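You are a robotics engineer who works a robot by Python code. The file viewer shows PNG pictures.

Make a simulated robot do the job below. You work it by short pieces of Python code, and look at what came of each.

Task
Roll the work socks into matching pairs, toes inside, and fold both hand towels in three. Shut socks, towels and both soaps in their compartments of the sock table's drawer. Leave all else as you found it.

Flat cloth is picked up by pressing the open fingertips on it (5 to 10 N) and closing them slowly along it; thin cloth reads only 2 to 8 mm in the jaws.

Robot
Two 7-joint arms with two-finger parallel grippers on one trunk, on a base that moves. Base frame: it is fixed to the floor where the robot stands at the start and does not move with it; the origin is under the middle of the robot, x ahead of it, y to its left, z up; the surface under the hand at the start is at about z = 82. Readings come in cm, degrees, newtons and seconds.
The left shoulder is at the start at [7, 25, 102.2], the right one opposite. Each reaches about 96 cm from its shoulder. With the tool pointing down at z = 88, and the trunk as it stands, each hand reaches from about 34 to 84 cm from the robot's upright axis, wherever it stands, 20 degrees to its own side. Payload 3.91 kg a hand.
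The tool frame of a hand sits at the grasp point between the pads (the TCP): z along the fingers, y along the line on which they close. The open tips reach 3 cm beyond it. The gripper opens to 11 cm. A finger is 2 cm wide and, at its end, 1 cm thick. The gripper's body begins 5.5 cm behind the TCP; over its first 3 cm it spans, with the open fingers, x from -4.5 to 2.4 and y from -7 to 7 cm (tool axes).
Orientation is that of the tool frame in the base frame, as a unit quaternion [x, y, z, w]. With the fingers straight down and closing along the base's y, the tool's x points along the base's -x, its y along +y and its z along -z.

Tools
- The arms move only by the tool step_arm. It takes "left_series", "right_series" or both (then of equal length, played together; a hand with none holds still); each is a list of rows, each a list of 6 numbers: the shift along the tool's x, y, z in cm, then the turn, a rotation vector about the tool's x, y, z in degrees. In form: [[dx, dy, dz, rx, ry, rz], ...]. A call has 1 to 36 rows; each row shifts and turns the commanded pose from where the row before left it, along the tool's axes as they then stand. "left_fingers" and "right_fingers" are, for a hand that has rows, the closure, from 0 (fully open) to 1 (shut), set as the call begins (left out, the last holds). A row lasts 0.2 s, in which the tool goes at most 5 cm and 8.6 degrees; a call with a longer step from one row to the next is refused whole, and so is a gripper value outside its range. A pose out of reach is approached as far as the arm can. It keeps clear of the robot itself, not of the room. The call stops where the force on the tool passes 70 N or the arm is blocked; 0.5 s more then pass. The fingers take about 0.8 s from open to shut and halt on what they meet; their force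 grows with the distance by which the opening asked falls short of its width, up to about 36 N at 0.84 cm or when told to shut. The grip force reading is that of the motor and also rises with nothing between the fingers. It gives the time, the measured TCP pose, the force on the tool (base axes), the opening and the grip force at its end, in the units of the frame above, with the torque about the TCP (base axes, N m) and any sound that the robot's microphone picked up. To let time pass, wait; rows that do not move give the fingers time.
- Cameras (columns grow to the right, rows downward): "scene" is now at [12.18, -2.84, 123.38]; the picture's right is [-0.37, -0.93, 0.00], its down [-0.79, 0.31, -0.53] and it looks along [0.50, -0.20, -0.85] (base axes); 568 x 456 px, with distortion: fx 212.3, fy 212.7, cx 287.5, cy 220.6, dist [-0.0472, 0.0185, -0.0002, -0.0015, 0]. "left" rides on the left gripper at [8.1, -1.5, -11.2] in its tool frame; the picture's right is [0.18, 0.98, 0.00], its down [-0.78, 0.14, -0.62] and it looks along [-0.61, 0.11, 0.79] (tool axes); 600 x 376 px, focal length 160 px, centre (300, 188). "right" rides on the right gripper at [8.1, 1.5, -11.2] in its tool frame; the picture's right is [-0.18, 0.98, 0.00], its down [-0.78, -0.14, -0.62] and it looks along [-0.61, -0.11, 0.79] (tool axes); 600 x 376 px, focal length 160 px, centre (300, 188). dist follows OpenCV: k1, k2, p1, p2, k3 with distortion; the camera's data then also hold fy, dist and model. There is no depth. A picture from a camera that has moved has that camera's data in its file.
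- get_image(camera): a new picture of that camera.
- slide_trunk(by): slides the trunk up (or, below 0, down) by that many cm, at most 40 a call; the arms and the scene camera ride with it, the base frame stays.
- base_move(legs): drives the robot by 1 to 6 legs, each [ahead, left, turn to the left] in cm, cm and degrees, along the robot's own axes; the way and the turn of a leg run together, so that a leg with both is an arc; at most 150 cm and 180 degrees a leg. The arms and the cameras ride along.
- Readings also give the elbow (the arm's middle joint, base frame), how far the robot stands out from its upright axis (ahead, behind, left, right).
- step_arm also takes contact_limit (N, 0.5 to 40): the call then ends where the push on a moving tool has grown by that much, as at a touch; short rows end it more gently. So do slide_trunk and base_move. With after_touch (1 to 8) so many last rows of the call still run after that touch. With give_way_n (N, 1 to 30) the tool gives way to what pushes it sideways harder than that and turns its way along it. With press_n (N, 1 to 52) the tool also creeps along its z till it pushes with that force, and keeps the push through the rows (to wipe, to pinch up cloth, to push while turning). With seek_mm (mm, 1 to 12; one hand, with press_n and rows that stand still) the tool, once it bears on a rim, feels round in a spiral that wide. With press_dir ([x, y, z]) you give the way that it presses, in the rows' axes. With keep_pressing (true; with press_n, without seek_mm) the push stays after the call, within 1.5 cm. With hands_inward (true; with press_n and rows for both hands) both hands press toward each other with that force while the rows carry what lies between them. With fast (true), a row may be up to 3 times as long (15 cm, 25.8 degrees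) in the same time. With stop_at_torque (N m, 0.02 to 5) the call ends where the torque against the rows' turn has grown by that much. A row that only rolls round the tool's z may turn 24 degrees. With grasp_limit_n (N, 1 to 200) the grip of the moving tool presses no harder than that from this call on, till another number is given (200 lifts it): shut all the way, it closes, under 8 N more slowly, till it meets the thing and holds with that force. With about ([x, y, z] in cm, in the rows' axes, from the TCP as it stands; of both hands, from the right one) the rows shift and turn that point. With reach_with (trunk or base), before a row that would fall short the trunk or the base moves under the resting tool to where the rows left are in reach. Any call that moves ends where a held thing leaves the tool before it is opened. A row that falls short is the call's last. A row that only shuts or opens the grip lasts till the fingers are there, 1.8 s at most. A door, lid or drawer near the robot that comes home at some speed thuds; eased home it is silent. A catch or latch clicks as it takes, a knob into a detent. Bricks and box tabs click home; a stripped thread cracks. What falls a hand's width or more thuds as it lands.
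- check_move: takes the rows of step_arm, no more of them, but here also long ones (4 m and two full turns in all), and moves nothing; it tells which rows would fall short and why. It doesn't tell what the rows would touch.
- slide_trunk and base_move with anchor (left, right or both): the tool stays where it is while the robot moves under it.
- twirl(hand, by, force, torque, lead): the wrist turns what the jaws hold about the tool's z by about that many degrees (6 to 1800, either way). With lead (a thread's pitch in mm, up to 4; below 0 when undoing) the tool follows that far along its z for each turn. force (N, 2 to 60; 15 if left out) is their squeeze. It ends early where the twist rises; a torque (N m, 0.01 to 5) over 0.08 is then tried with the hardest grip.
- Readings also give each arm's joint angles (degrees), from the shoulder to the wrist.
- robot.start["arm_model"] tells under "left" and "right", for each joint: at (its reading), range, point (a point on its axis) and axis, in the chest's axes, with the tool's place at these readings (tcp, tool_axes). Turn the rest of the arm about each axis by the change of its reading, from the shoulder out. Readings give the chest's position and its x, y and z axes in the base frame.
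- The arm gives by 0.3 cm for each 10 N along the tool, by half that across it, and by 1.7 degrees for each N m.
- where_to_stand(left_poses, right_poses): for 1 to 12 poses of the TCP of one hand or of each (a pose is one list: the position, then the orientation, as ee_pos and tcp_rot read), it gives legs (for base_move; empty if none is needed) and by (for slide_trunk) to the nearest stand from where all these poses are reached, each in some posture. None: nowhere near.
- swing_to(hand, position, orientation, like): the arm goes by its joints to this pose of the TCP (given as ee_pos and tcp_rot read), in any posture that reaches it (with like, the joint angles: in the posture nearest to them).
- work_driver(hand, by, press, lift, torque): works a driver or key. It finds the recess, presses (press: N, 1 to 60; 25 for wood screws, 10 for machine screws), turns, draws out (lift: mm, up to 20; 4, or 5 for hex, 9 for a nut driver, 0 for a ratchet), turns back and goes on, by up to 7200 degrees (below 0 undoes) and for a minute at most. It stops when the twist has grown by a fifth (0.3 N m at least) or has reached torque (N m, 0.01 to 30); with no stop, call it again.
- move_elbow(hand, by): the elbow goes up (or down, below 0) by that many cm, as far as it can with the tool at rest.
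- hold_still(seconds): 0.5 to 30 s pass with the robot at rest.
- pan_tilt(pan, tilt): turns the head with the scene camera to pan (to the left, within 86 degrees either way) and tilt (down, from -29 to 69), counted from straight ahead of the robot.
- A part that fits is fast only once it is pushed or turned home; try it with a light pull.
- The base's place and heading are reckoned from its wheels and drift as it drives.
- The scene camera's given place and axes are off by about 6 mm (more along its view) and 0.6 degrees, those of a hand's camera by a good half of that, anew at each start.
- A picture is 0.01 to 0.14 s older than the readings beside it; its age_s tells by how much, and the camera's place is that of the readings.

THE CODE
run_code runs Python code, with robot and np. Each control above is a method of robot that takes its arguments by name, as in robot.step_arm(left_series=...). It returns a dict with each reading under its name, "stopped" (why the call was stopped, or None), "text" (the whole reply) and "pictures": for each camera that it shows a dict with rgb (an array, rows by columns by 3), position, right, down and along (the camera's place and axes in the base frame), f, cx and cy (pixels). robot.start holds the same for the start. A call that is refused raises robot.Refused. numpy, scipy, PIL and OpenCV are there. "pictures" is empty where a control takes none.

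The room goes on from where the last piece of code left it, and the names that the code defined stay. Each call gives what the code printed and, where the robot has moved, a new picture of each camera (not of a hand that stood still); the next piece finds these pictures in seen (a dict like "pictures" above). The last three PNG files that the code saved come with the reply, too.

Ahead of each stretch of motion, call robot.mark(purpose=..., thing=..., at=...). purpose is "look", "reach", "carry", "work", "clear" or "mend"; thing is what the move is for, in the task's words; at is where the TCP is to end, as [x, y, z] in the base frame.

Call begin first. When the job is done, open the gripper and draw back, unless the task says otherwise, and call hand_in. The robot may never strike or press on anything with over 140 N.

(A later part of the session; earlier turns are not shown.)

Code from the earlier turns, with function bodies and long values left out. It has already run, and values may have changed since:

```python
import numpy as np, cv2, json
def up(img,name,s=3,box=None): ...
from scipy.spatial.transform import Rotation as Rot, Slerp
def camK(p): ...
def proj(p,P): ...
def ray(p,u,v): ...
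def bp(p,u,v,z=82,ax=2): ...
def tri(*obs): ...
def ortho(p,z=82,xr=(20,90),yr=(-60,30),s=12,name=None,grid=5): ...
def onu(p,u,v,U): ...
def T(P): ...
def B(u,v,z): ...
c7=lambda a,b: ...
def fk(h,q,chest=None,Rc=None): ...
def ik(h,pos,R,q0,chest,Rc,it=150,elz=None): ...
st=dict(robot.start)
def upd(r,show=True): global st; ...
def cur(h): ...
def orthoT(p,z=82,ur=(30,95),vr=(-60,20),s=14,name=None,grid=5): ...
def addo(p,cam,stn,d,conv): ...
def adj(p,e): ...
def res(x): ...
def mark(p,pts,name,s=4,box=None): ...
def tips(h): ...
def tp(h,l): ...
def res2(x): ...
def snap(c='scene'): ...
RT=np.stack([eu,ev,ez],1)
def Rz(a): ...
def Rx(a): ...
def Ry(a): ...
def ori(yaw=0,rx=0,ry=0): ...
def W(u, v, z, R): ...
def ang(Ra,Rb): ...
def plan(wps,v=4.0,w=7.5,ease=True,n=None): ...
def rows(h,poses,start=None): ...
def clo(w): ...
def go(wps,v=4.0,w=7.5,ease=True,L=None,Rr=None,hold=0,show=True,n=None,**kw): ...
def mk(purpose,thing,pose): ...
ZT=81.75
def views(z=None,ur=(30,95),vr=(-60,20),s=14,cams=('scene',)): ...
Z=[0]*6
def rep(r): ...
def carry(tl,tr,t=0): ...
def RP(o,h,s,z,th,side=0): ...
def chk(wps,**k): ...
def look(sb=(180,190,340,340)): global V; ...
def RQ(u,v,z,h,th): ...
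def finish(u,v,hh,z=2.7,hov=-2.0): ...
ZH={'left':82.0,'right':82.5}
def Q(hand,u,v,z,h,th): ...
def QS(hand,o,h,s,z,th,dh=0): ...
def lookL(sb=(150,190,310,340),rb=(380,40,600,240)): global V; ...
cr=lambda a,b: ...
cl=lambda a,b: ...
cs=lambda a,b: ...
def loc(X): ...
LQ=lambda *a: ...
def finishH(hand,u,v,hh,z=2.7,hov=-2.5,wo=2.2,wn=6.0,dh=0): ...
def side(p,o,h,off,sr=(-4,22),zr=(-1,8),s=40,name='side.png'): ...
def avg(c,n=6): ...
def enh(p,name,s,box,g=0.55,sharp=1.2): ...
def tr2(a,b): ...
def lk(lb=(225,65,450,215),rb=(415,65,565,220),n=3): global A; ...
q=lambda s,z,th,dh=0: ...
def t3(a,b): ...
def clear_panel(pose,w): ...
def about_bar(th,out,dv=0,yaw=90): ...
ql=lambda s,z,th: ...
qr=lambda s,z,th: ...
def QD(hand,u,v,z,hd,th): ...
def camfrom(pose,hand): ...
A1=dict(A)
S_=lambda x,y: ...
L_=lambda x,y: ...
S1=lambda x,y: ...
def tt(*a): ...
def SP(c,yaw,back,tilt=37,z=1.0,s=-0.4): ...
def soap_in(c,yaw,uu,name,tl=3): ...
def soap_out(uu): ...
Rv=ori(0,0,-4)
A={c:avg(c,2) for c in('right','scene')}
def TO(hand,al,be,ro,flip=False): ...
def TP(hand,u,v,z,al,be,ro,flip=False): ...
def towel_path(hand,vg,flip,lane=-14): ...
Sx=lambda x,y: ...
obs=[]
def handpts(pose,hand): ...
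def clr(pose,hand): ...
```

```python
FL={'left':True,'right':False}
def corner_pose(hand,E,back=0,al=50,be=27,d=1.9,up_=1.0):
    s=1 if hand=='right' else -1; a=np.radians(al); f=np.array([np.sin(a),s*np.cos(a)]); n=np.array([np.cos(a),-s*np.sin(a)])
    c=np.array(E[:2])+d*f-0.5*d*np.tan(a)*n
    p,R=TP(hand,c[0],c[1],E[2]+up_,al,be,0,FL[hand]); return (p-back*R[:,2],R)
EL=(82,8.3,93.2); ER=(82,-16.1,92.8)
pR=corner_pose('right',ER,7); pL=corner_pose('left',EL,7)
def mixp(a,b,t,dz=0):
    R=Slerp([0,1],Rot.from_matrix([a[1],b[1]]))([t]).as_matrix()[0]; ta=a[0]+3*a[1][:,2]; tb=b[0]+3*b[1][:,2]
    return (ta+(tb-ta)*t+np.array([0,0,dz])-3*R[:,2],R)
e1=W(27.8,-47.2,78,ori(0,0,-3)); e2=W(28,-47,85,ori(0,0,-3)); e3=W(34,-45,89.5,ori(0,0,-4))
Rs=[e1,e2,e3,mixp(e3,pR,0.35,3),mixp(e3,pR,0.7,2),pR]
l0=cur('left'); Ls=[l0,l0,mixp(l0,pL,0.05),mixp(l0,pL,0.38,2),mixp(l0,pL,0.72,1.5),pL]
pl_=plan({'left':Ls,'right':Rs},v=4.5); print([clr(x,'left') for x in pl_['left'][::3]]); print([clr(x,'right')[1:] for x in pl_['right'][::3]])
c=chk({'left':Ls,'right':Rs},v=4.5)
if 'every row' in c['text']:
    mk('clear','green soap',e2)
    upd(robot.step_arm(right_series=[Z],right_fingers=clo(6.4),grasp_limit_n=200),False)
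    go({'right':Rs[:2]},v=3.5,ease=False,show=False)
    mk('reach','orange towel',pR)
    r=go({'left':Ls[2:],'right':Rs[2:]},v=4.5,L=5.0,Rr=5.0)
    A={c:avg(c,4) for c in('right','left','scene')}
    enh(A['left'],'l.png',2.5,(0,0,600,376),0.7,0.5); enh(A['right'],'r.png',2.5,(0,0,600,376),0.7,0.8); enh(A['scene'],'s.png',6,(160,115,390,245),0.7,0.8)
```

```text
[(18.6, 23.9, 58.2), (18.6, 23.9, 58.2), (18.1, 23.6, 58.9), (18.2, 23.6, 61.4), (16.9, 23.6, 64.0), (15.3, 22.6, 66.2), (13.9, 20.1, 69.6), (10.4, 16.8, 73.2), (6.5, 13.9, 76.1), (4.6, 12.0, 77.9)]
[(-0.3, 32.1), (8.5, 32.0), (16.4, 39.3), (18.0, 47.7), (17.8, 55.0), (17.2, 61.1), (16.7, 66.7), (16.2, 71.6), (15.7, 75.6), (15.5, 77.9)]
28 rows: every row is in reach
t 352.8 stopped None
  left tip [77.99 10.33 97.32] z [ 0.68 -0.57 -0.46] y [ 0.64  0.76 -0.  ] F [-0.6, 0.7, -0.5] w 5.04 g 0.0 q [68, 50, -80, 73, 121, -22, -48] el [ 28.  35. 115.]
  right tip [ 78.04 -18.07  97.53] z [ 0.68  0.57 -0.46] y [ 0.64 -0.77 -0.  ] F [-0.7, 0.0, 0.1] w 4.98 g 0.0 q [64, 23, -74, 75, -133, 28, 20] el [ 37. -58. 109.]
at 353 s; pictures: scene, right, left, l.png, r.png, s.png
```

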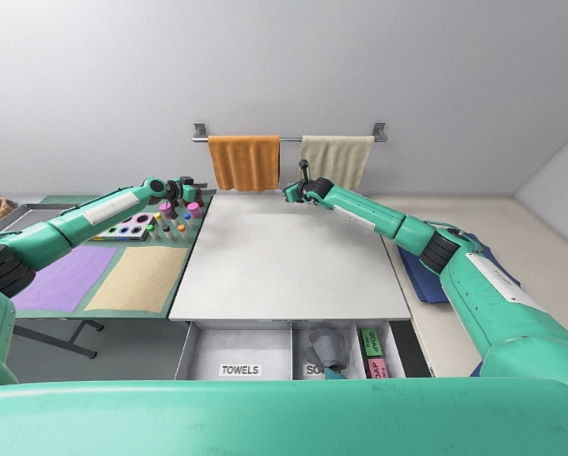

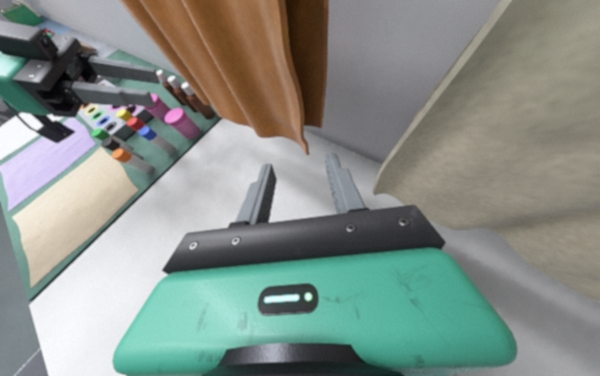

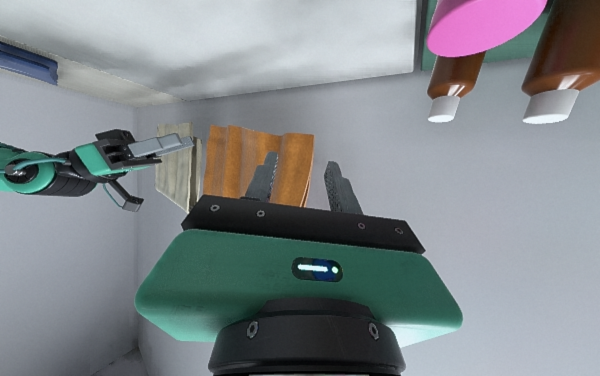

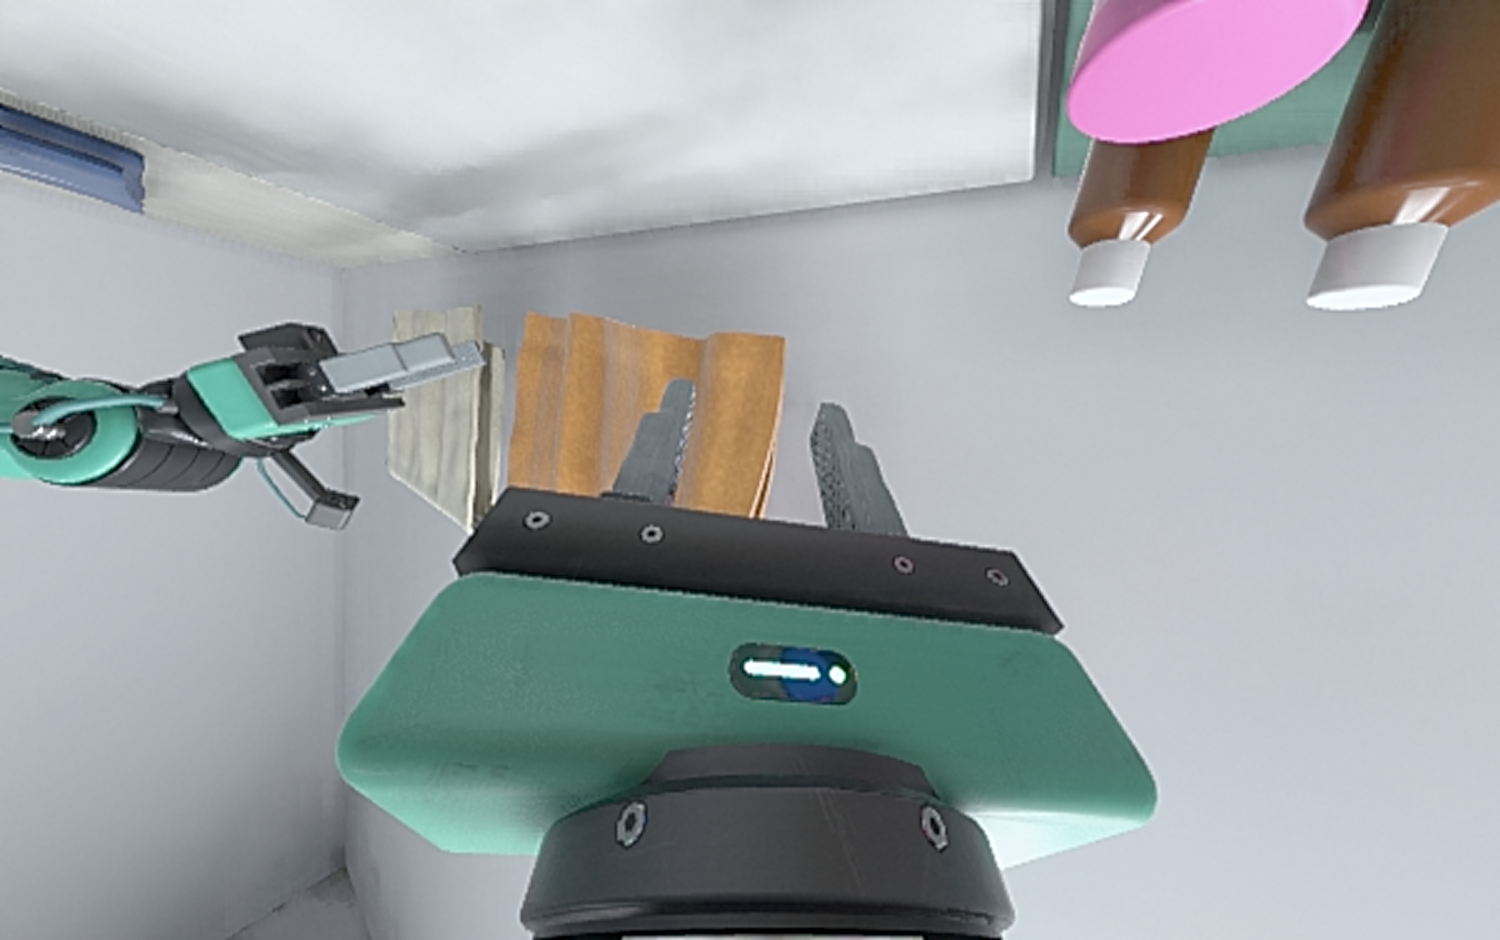

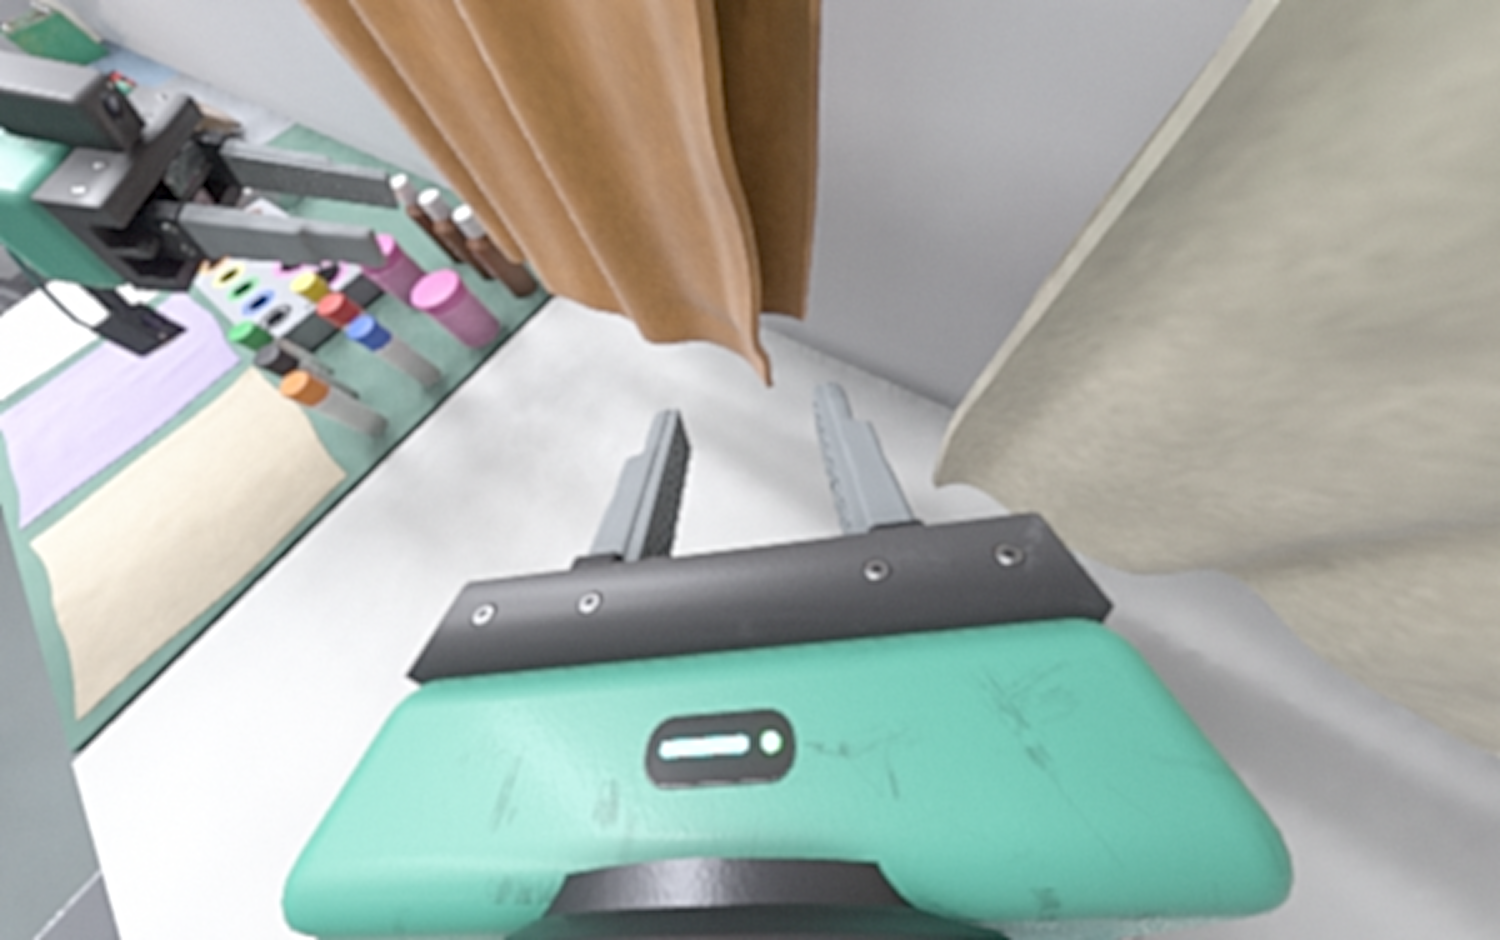

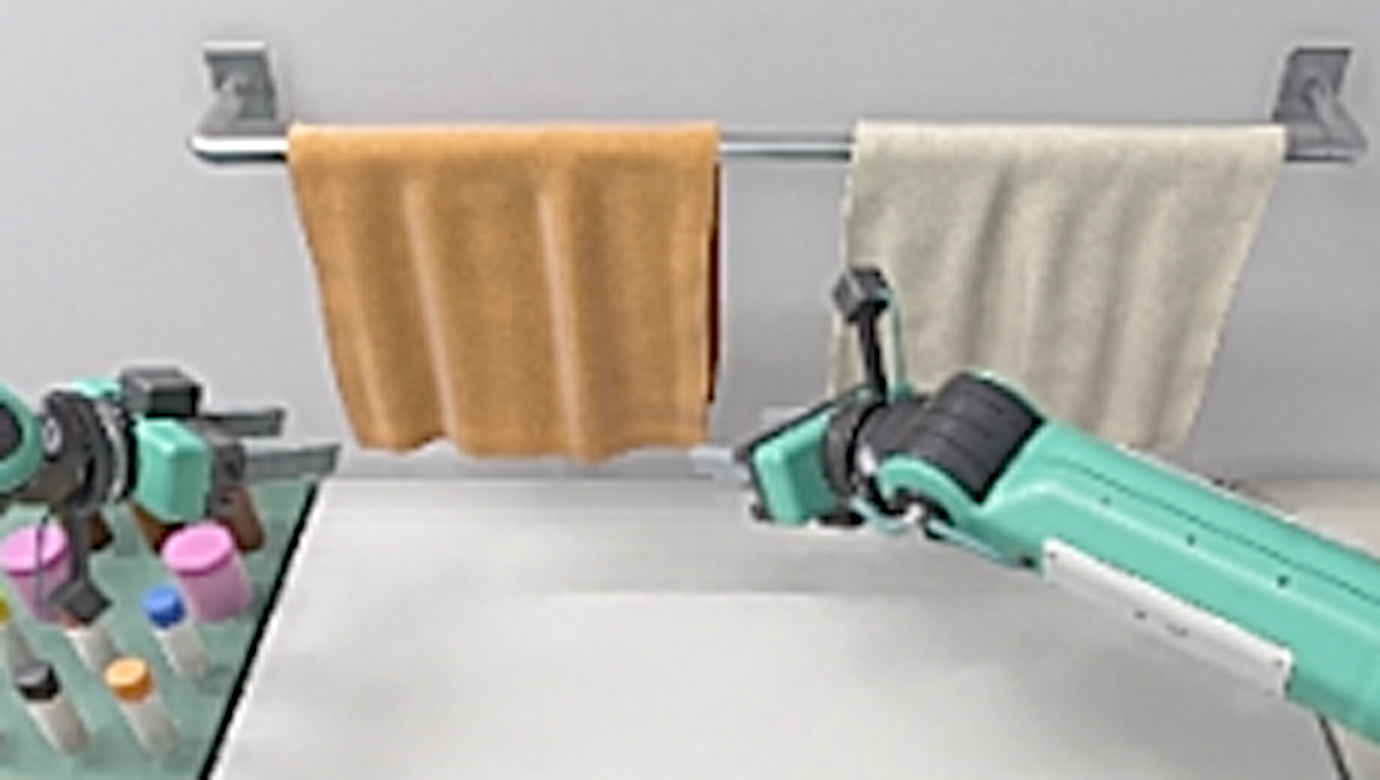

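```python
import inspect
A={c:avg(c,6) for c in('scene','left','right')}
for c in A: A[c]['rgb']=A[c]['rgb'].clip(0,255).astype(np.uint8)
enh(A['left'],'l.png',2.5,(0,0,600,376),0.7,0.8); enh(A['right'],'r.png',2.5,(0,0,600,376),0.7,0.8); enh(A['scene'],'s.png',2.5,(0,0,568,456),0.7,0.8)
pl=(784/2.5,337/2.5); pr=(771/2.5,385/2.5); sl=(160+358/6,115+446/6); sr=(160+707/6,115+447/6)
X,e=tri((A['left'],*pl),(A['scene'],*sl)); print(T(X),e)
X,e=tri((A['right'],*pr),(A['scene'],*sr)); print(T(X),e)
print(T(onu(A['left'],*pl,82)),T(onu(A['right'],*pr,82)))
```

```text
[82.31060317  8.43580651 93.3506344 ] [0.07, 0.07]
[ 81.48085439 -16.20756445  93.94185424] [0.28, 0.28]
[82.          8.67737723 93.46540565] [ 82.         -15.64087564  93.38969181]
at 353 s; pictures: l.png, r.png, s.png
```

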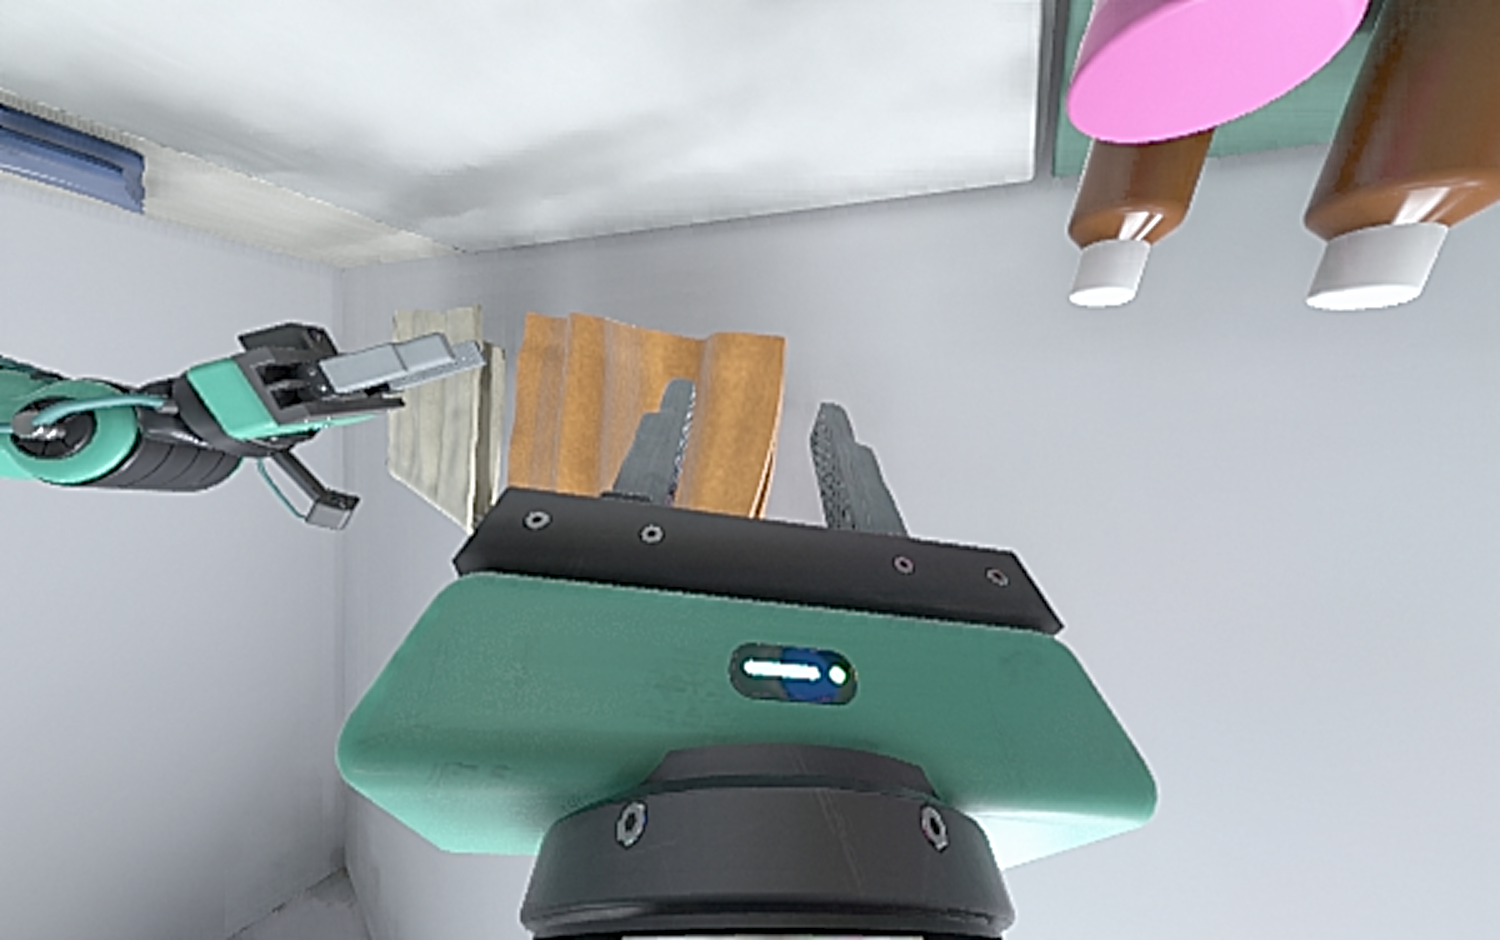

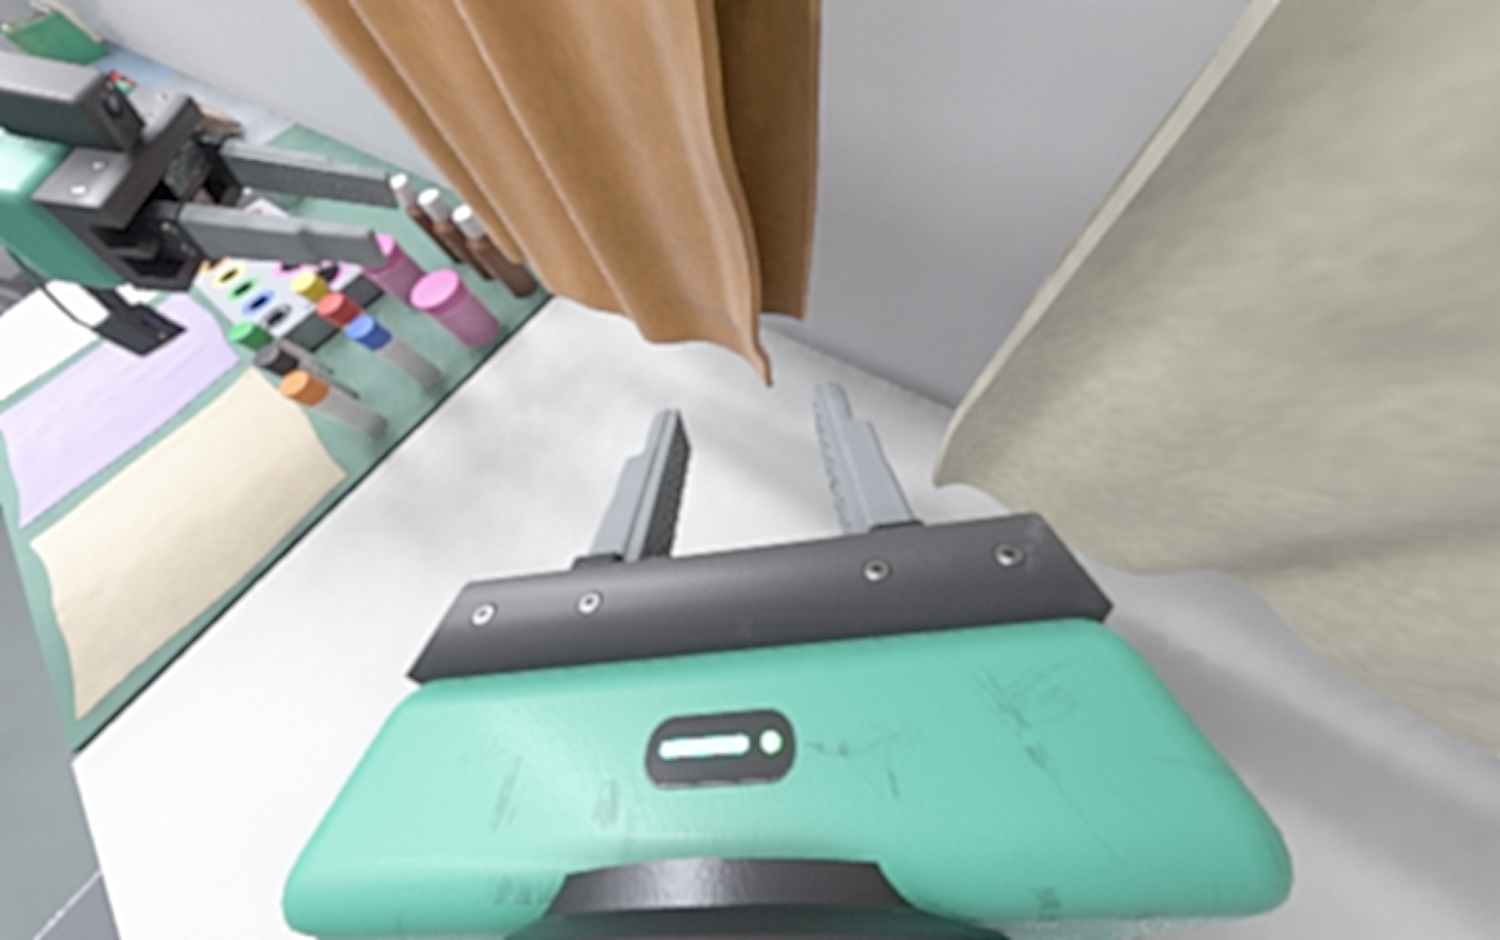

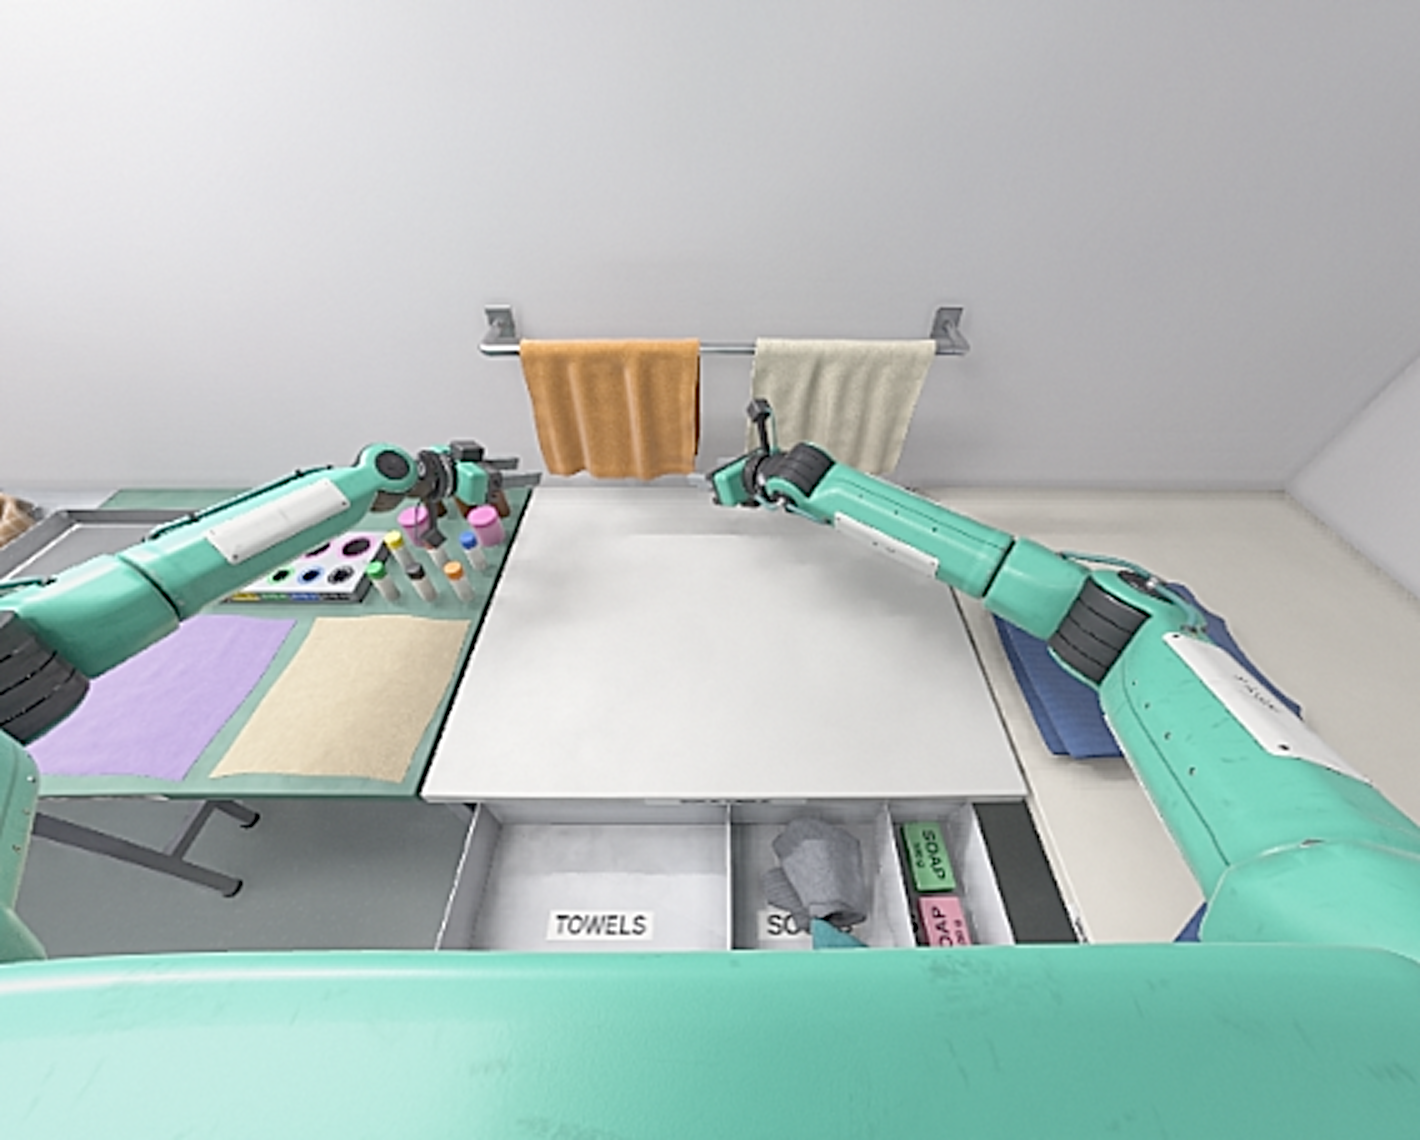

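```python
X,e=tri((A['right'],*pr),(A['scene'],*sr),(A['left'],527/2.5,313/2.5)); print(T(X),e)
X,e=tri((A['right'],*pr),(A['left'],527/2.5,313/2.5)); print(T(X),e)
EL=(82.3,8.5,93.3); ER=(81.7,-16.0,93.5)
gl=corner_pose('left',EL,0); gr=corner_pose('right',ER,0)
print(T(gl[0]+3*gl[1][:,2]),T(gr[0]+3*gr[1][:,2]),clr(gl,'left'),clr(gr,'right'))
rep(st)
print({k:st[k] for k in st if 'joint' in k})
```

```text
[ 81.88007959 -16.04882063  93.20504549] [0.46, 0.35, 0.39]
[ 81.80633305 -15.68679627  93.0868456 ] [0.34, 0.34]
[83.02774222  6.41141414 94.3       ] [ 82.42774222 -13.91141414  95.        ] (2.9, 8.9, 83.0) (33.9, 13.0, 82.4)
t 352.8 stopped None
  left tip [77.99 10.33 97.32] z [ 0.68 -0.57 -0.46] y [ 0.64  0.76 -0.  ] F [-0.6, 0.7, -0.5] w 5.04 g 0.0 q [68, 50, -80, 73, 121, -22, -48] el [ 28.  35. 115.]
  right tip [ 78.04 -18.07  97.53] z [ 0.68  0.57 -0.46] y [ 0.64 -0.77 -0.  ] F [-0.7, 0.0, 0.1] w 4.98 g 0.0 q [64, 23, -74, 75, -133, 28, 20] el [ 37. -58. 109.]
{'left_joint angles': [67.8, 50.0, -80.1, 73.3, 120.6, -22.5, -47.7], 'right_joint angles': [64.1, 22.6, -73.8, 75.3, -132.6, 27.5, 20.5], "left joints allow a turn about the tool's z of": [130.0, -250.0], "right joints allow a turn about the tool's z of": [210.0, -260.0]}
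at 353 s; pictures: none, as the robot has not moved
```

```python
c_,r_=ray(A['right'],805/2.5,319/2.5); ev_=RT[:,1] if abs(RT[2,1])<.1 else None
for U in (84,85,86): print('rear corner',U,T(onu(A['right'],805/2.5,319/2.5,U)).round(1))
ER=(81.8,-15.9,93.0); EL=(82.3,8.5,93.3)
gl=corner_pose('left',EL,0,d=2.1); gr=corner_pose('right',ER,0,d=2.1,up_=0.9)
print(clr(gl,'left'))
mk('reach','orange hand towel',gr)
r=go({'left':[gl],'right':[gr]},v=2.0,L=4.6,Rr=4.6)
A={c:avg(c,4) for c in('scene','left','right')}
for c in A: A[c]['rgb']=A[c]['rgb'].clip(0,255).astype(np.uint8)
enh(A['left'],'l.png',4,(150,50,450,260),0.7,0.8); enh(A['right'],'r.png',4,(150,50,450,260),0.7,0.8); enh(A['scene'],'s.png',6,(160,115,360,230),0.7,0.8)
```

```text
rear corner 84 [ 84.  -16.6  96.7]
rear corner 85 [ 85.  -16.   95.5]
rear corner 86 [ 86.  -15.3  94.2]
(3.0, 8.9, 83.1)
t 354.7 stopped None
  left tip [83.03  6.25 94.32] z [ 0.68 -0.57 -0.45] y [0.64 0.77 0.  ] F [-0.7, 0.5, -0.7] w 4.64 g 0.1 q [66, 39, -77, 60, 123, -24, -55] el [ 33.  29. 113.]
  right tip [ 82.68 -13.59  94.45] z [ 0.68  0.57 -0.45] y [ 0.64 -0.77  0.  ] F [-0.6, -0.1, 0.3] w 4.58 g 0.1 q [67, 12, -79, 57, -123, 20, 12] el [ 39. -50. 110.]
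at 355 s; pictures: scene, right, left, l.png, r.png, s.png
```

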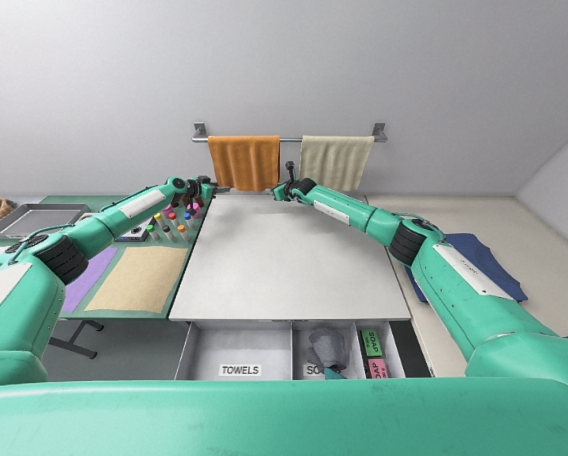

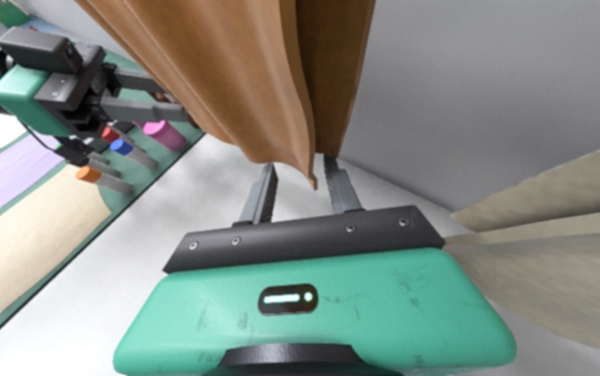

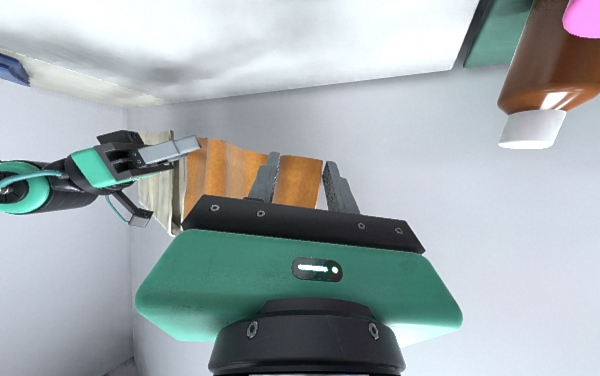

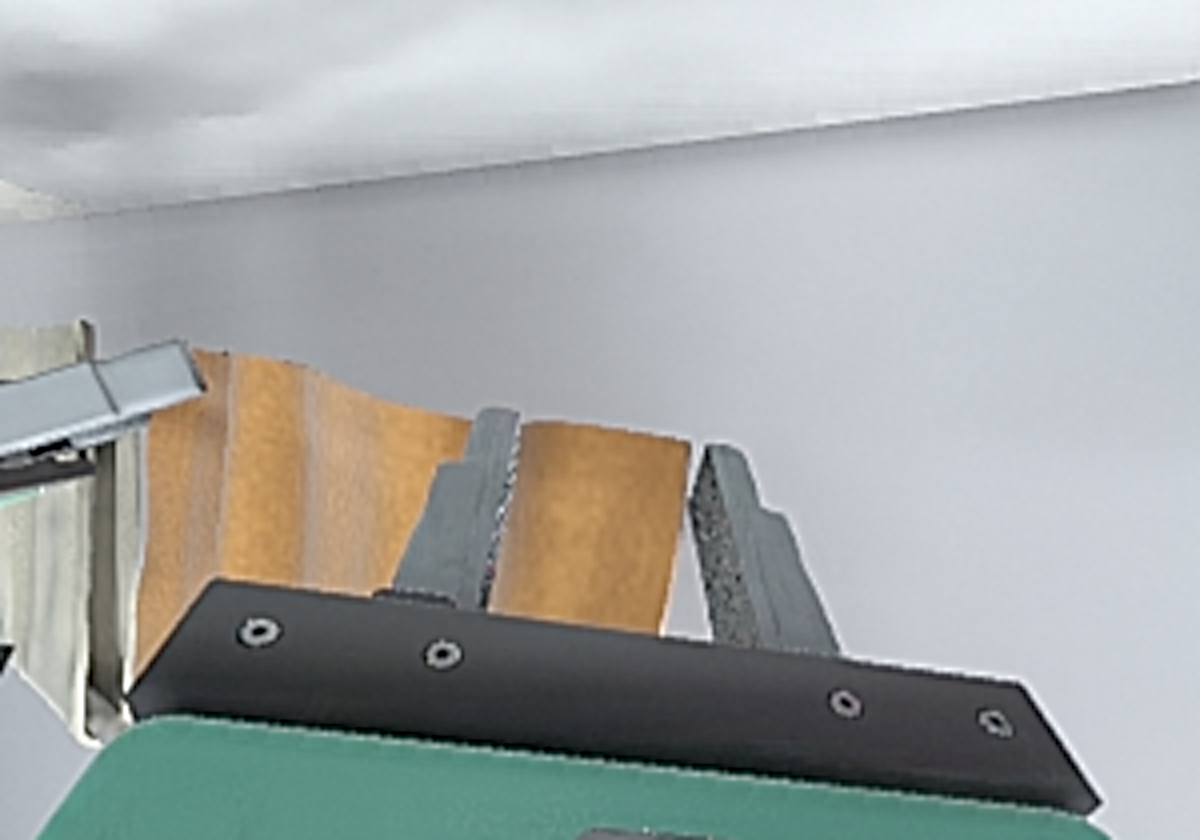

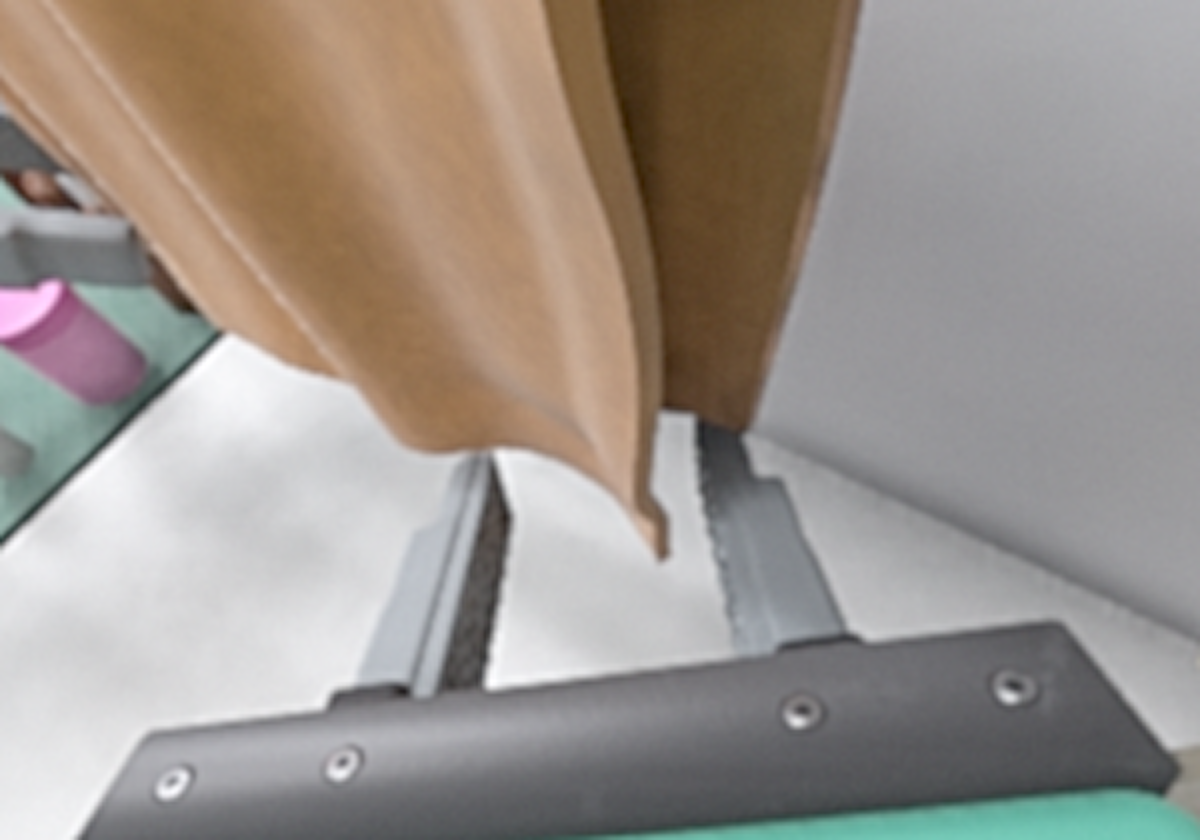

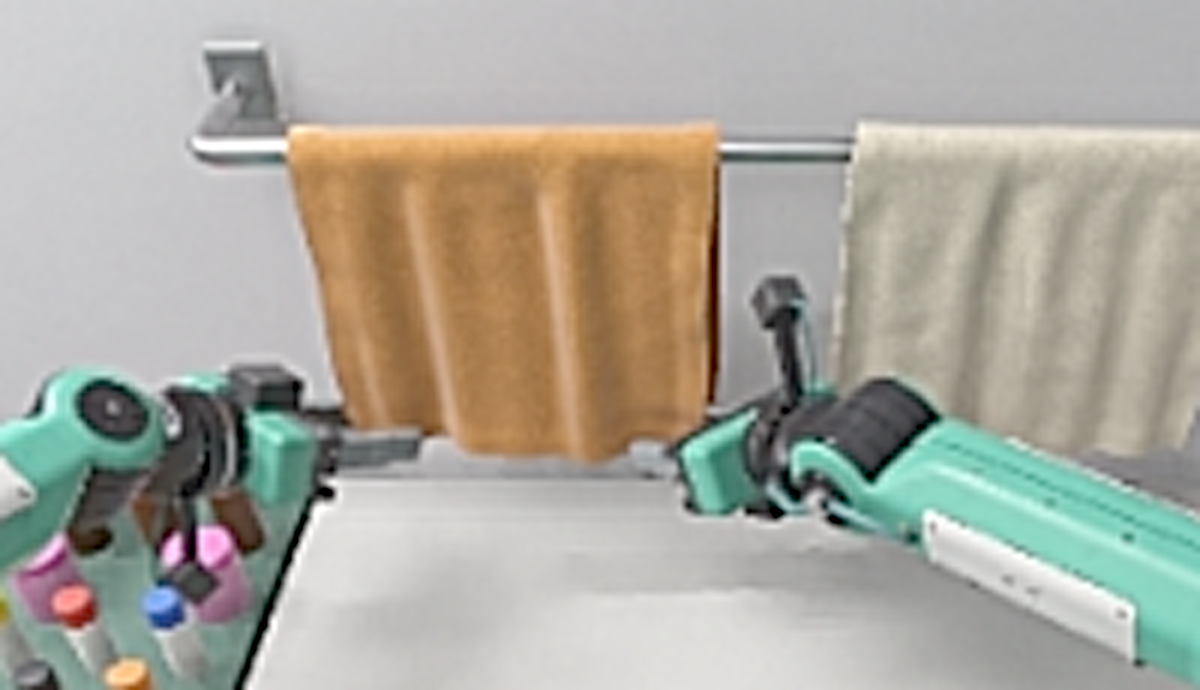

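```python
def shifted(p,d):
    q=dict(p); q['position']=np.array(p['position'])+d; return q
for h,old,p0,p1 in (('left',(77.99,10.33,97.32),pl,(322.5,160.3)),('right',(78.04,-18.07,97.53),pr,(315.5,189.5))):
    p,R=cur(h); d=B(*old)-(p+3*R[:,2])
    X,e=tri((shifted(A[h],d),*p0),(A[h],*p1)); print(h,T(X).round(2),e,'tool',(R.T@(X-p)).round(2))
    o_='right' if h=='left' else 'left'
    for U in (81.3,81.8,82.3,82.8):
        X=onu(A[h],*p1,U); print('   ',T(X).round(2),(R.T@(X-p)).round(2))
enh(A['left'],'l.png',10,(150,115,240,185),0.7,0.8); enh(A['right'],'r.png',8,(90,50,220,150),0.7,0.8)
```

```text
left [81.55  9.15 93.52] [0.15, 0.15] tool [2.07 1.27 0.69]
    [81.3   9.43 93.45] [2.31 1.33 0.39]
    [81.8   9.17 93.44] [2.06 1.45 0.88]
    [82.3   8.91 93.44] [1.82 1.57 1.38]
    [82.8   8.66 93.43] [1.57 1.7  1.87]
right [ 81.58 -15.99  94.19] [0.04, 0.04] tool [-1.31  1.13  0.99]
    [ 81.3  -16.18  94.92] [-0.81  1.1   0.35]
    [ 81.8  -15.73  93.45] [-1.81  1.07  1.62]
    [ 82.3  -15.28  91.99] [-2.82  1.04  2.88]
    [ 82.8  -14.82  90.52] [-3.83  1.01  4.14]
at 355 s; pictures: l.png, r.png
```

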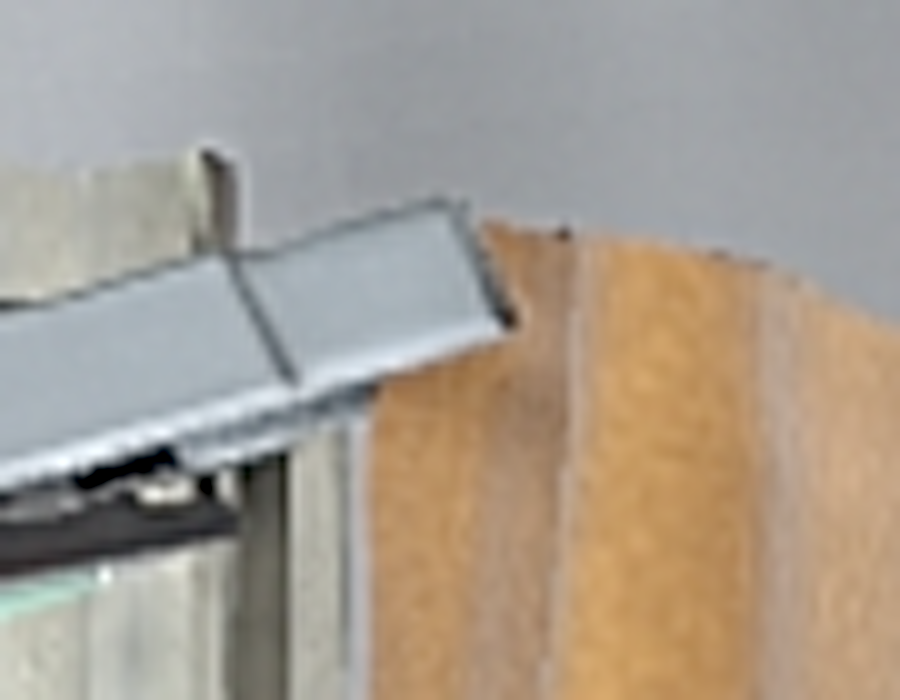

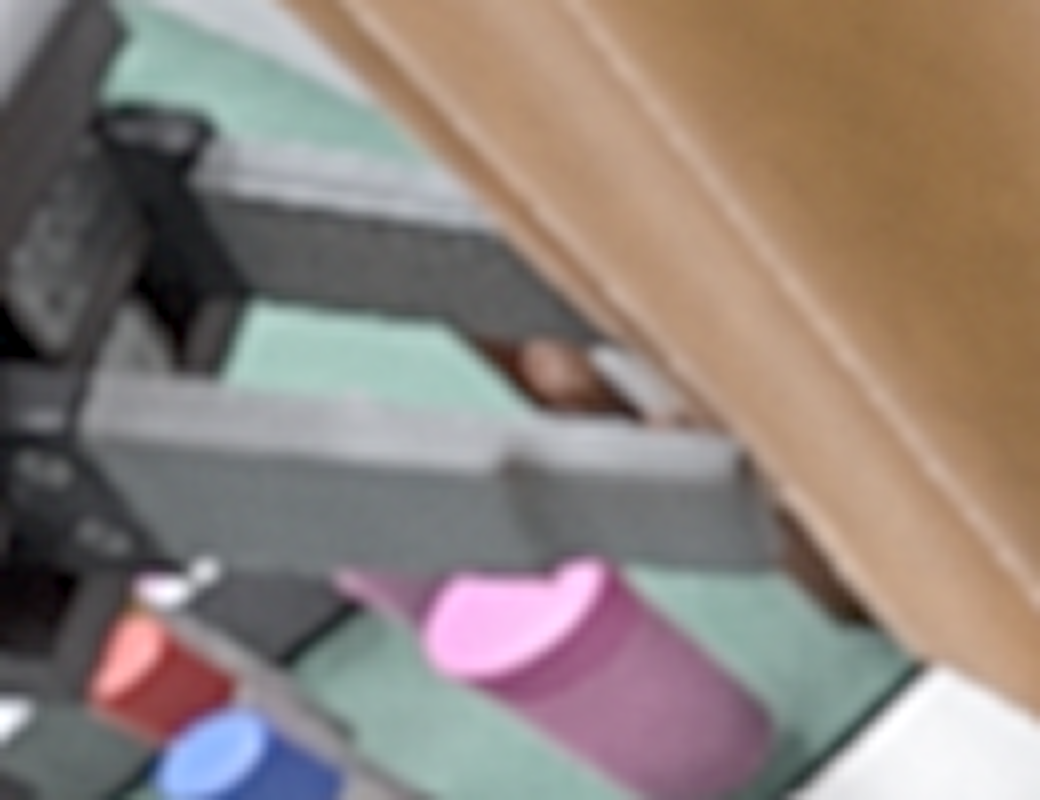

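```python
gl=cur('left'); gr=cur('right'); gr=(gr[0]+np.array([0,0,0.55]),gr[1])
mk('reach','orange hand towel',gr)
r=go({'left':[gl],'right':[gr]},n=1,hold=4,L=0,Rr=0)
A={c:avg(c,4) for c in('scene','left','right')}
for c in A: A[c]['rgb']=A[c]['rgb'].clip(0,255).astype(np.uint8)
enh(A['left'],'l.png',4,(150,50,450,260),0.7,0.8); enh(A['right'],'r.png',4,(150,50,450,260),0.7,0.8); enh(A['scene'],'s.png',6,(160,115,360,230),0.7,0.8)
```

```text
t 355.8 stopped None
  left tip [83.03  6.18 94.31] z [ 0.68 -0.58 -0.45] y [ 0.65  0.76 -0.  ] F [-0.7, 0.4, 0.0] w 0.51 g 36.0 q [66, 39, -77, 60, 123, -24, -55] el [ 33.  29. 113.]
  right tip [ 82.61 -13.57  95.01] z [ 0.68  0.57 -0.45] y [ 0.64 -0.77  0.  ] F [-0.7, 0.1, 0.2] w 0.29 g 36.7 q [67, 12, -78, 58, -124, 21, 12] el [ 40. -51. 110.]
at 357 s; pictures: scene, right, left, l.png, r.png, s.png
```

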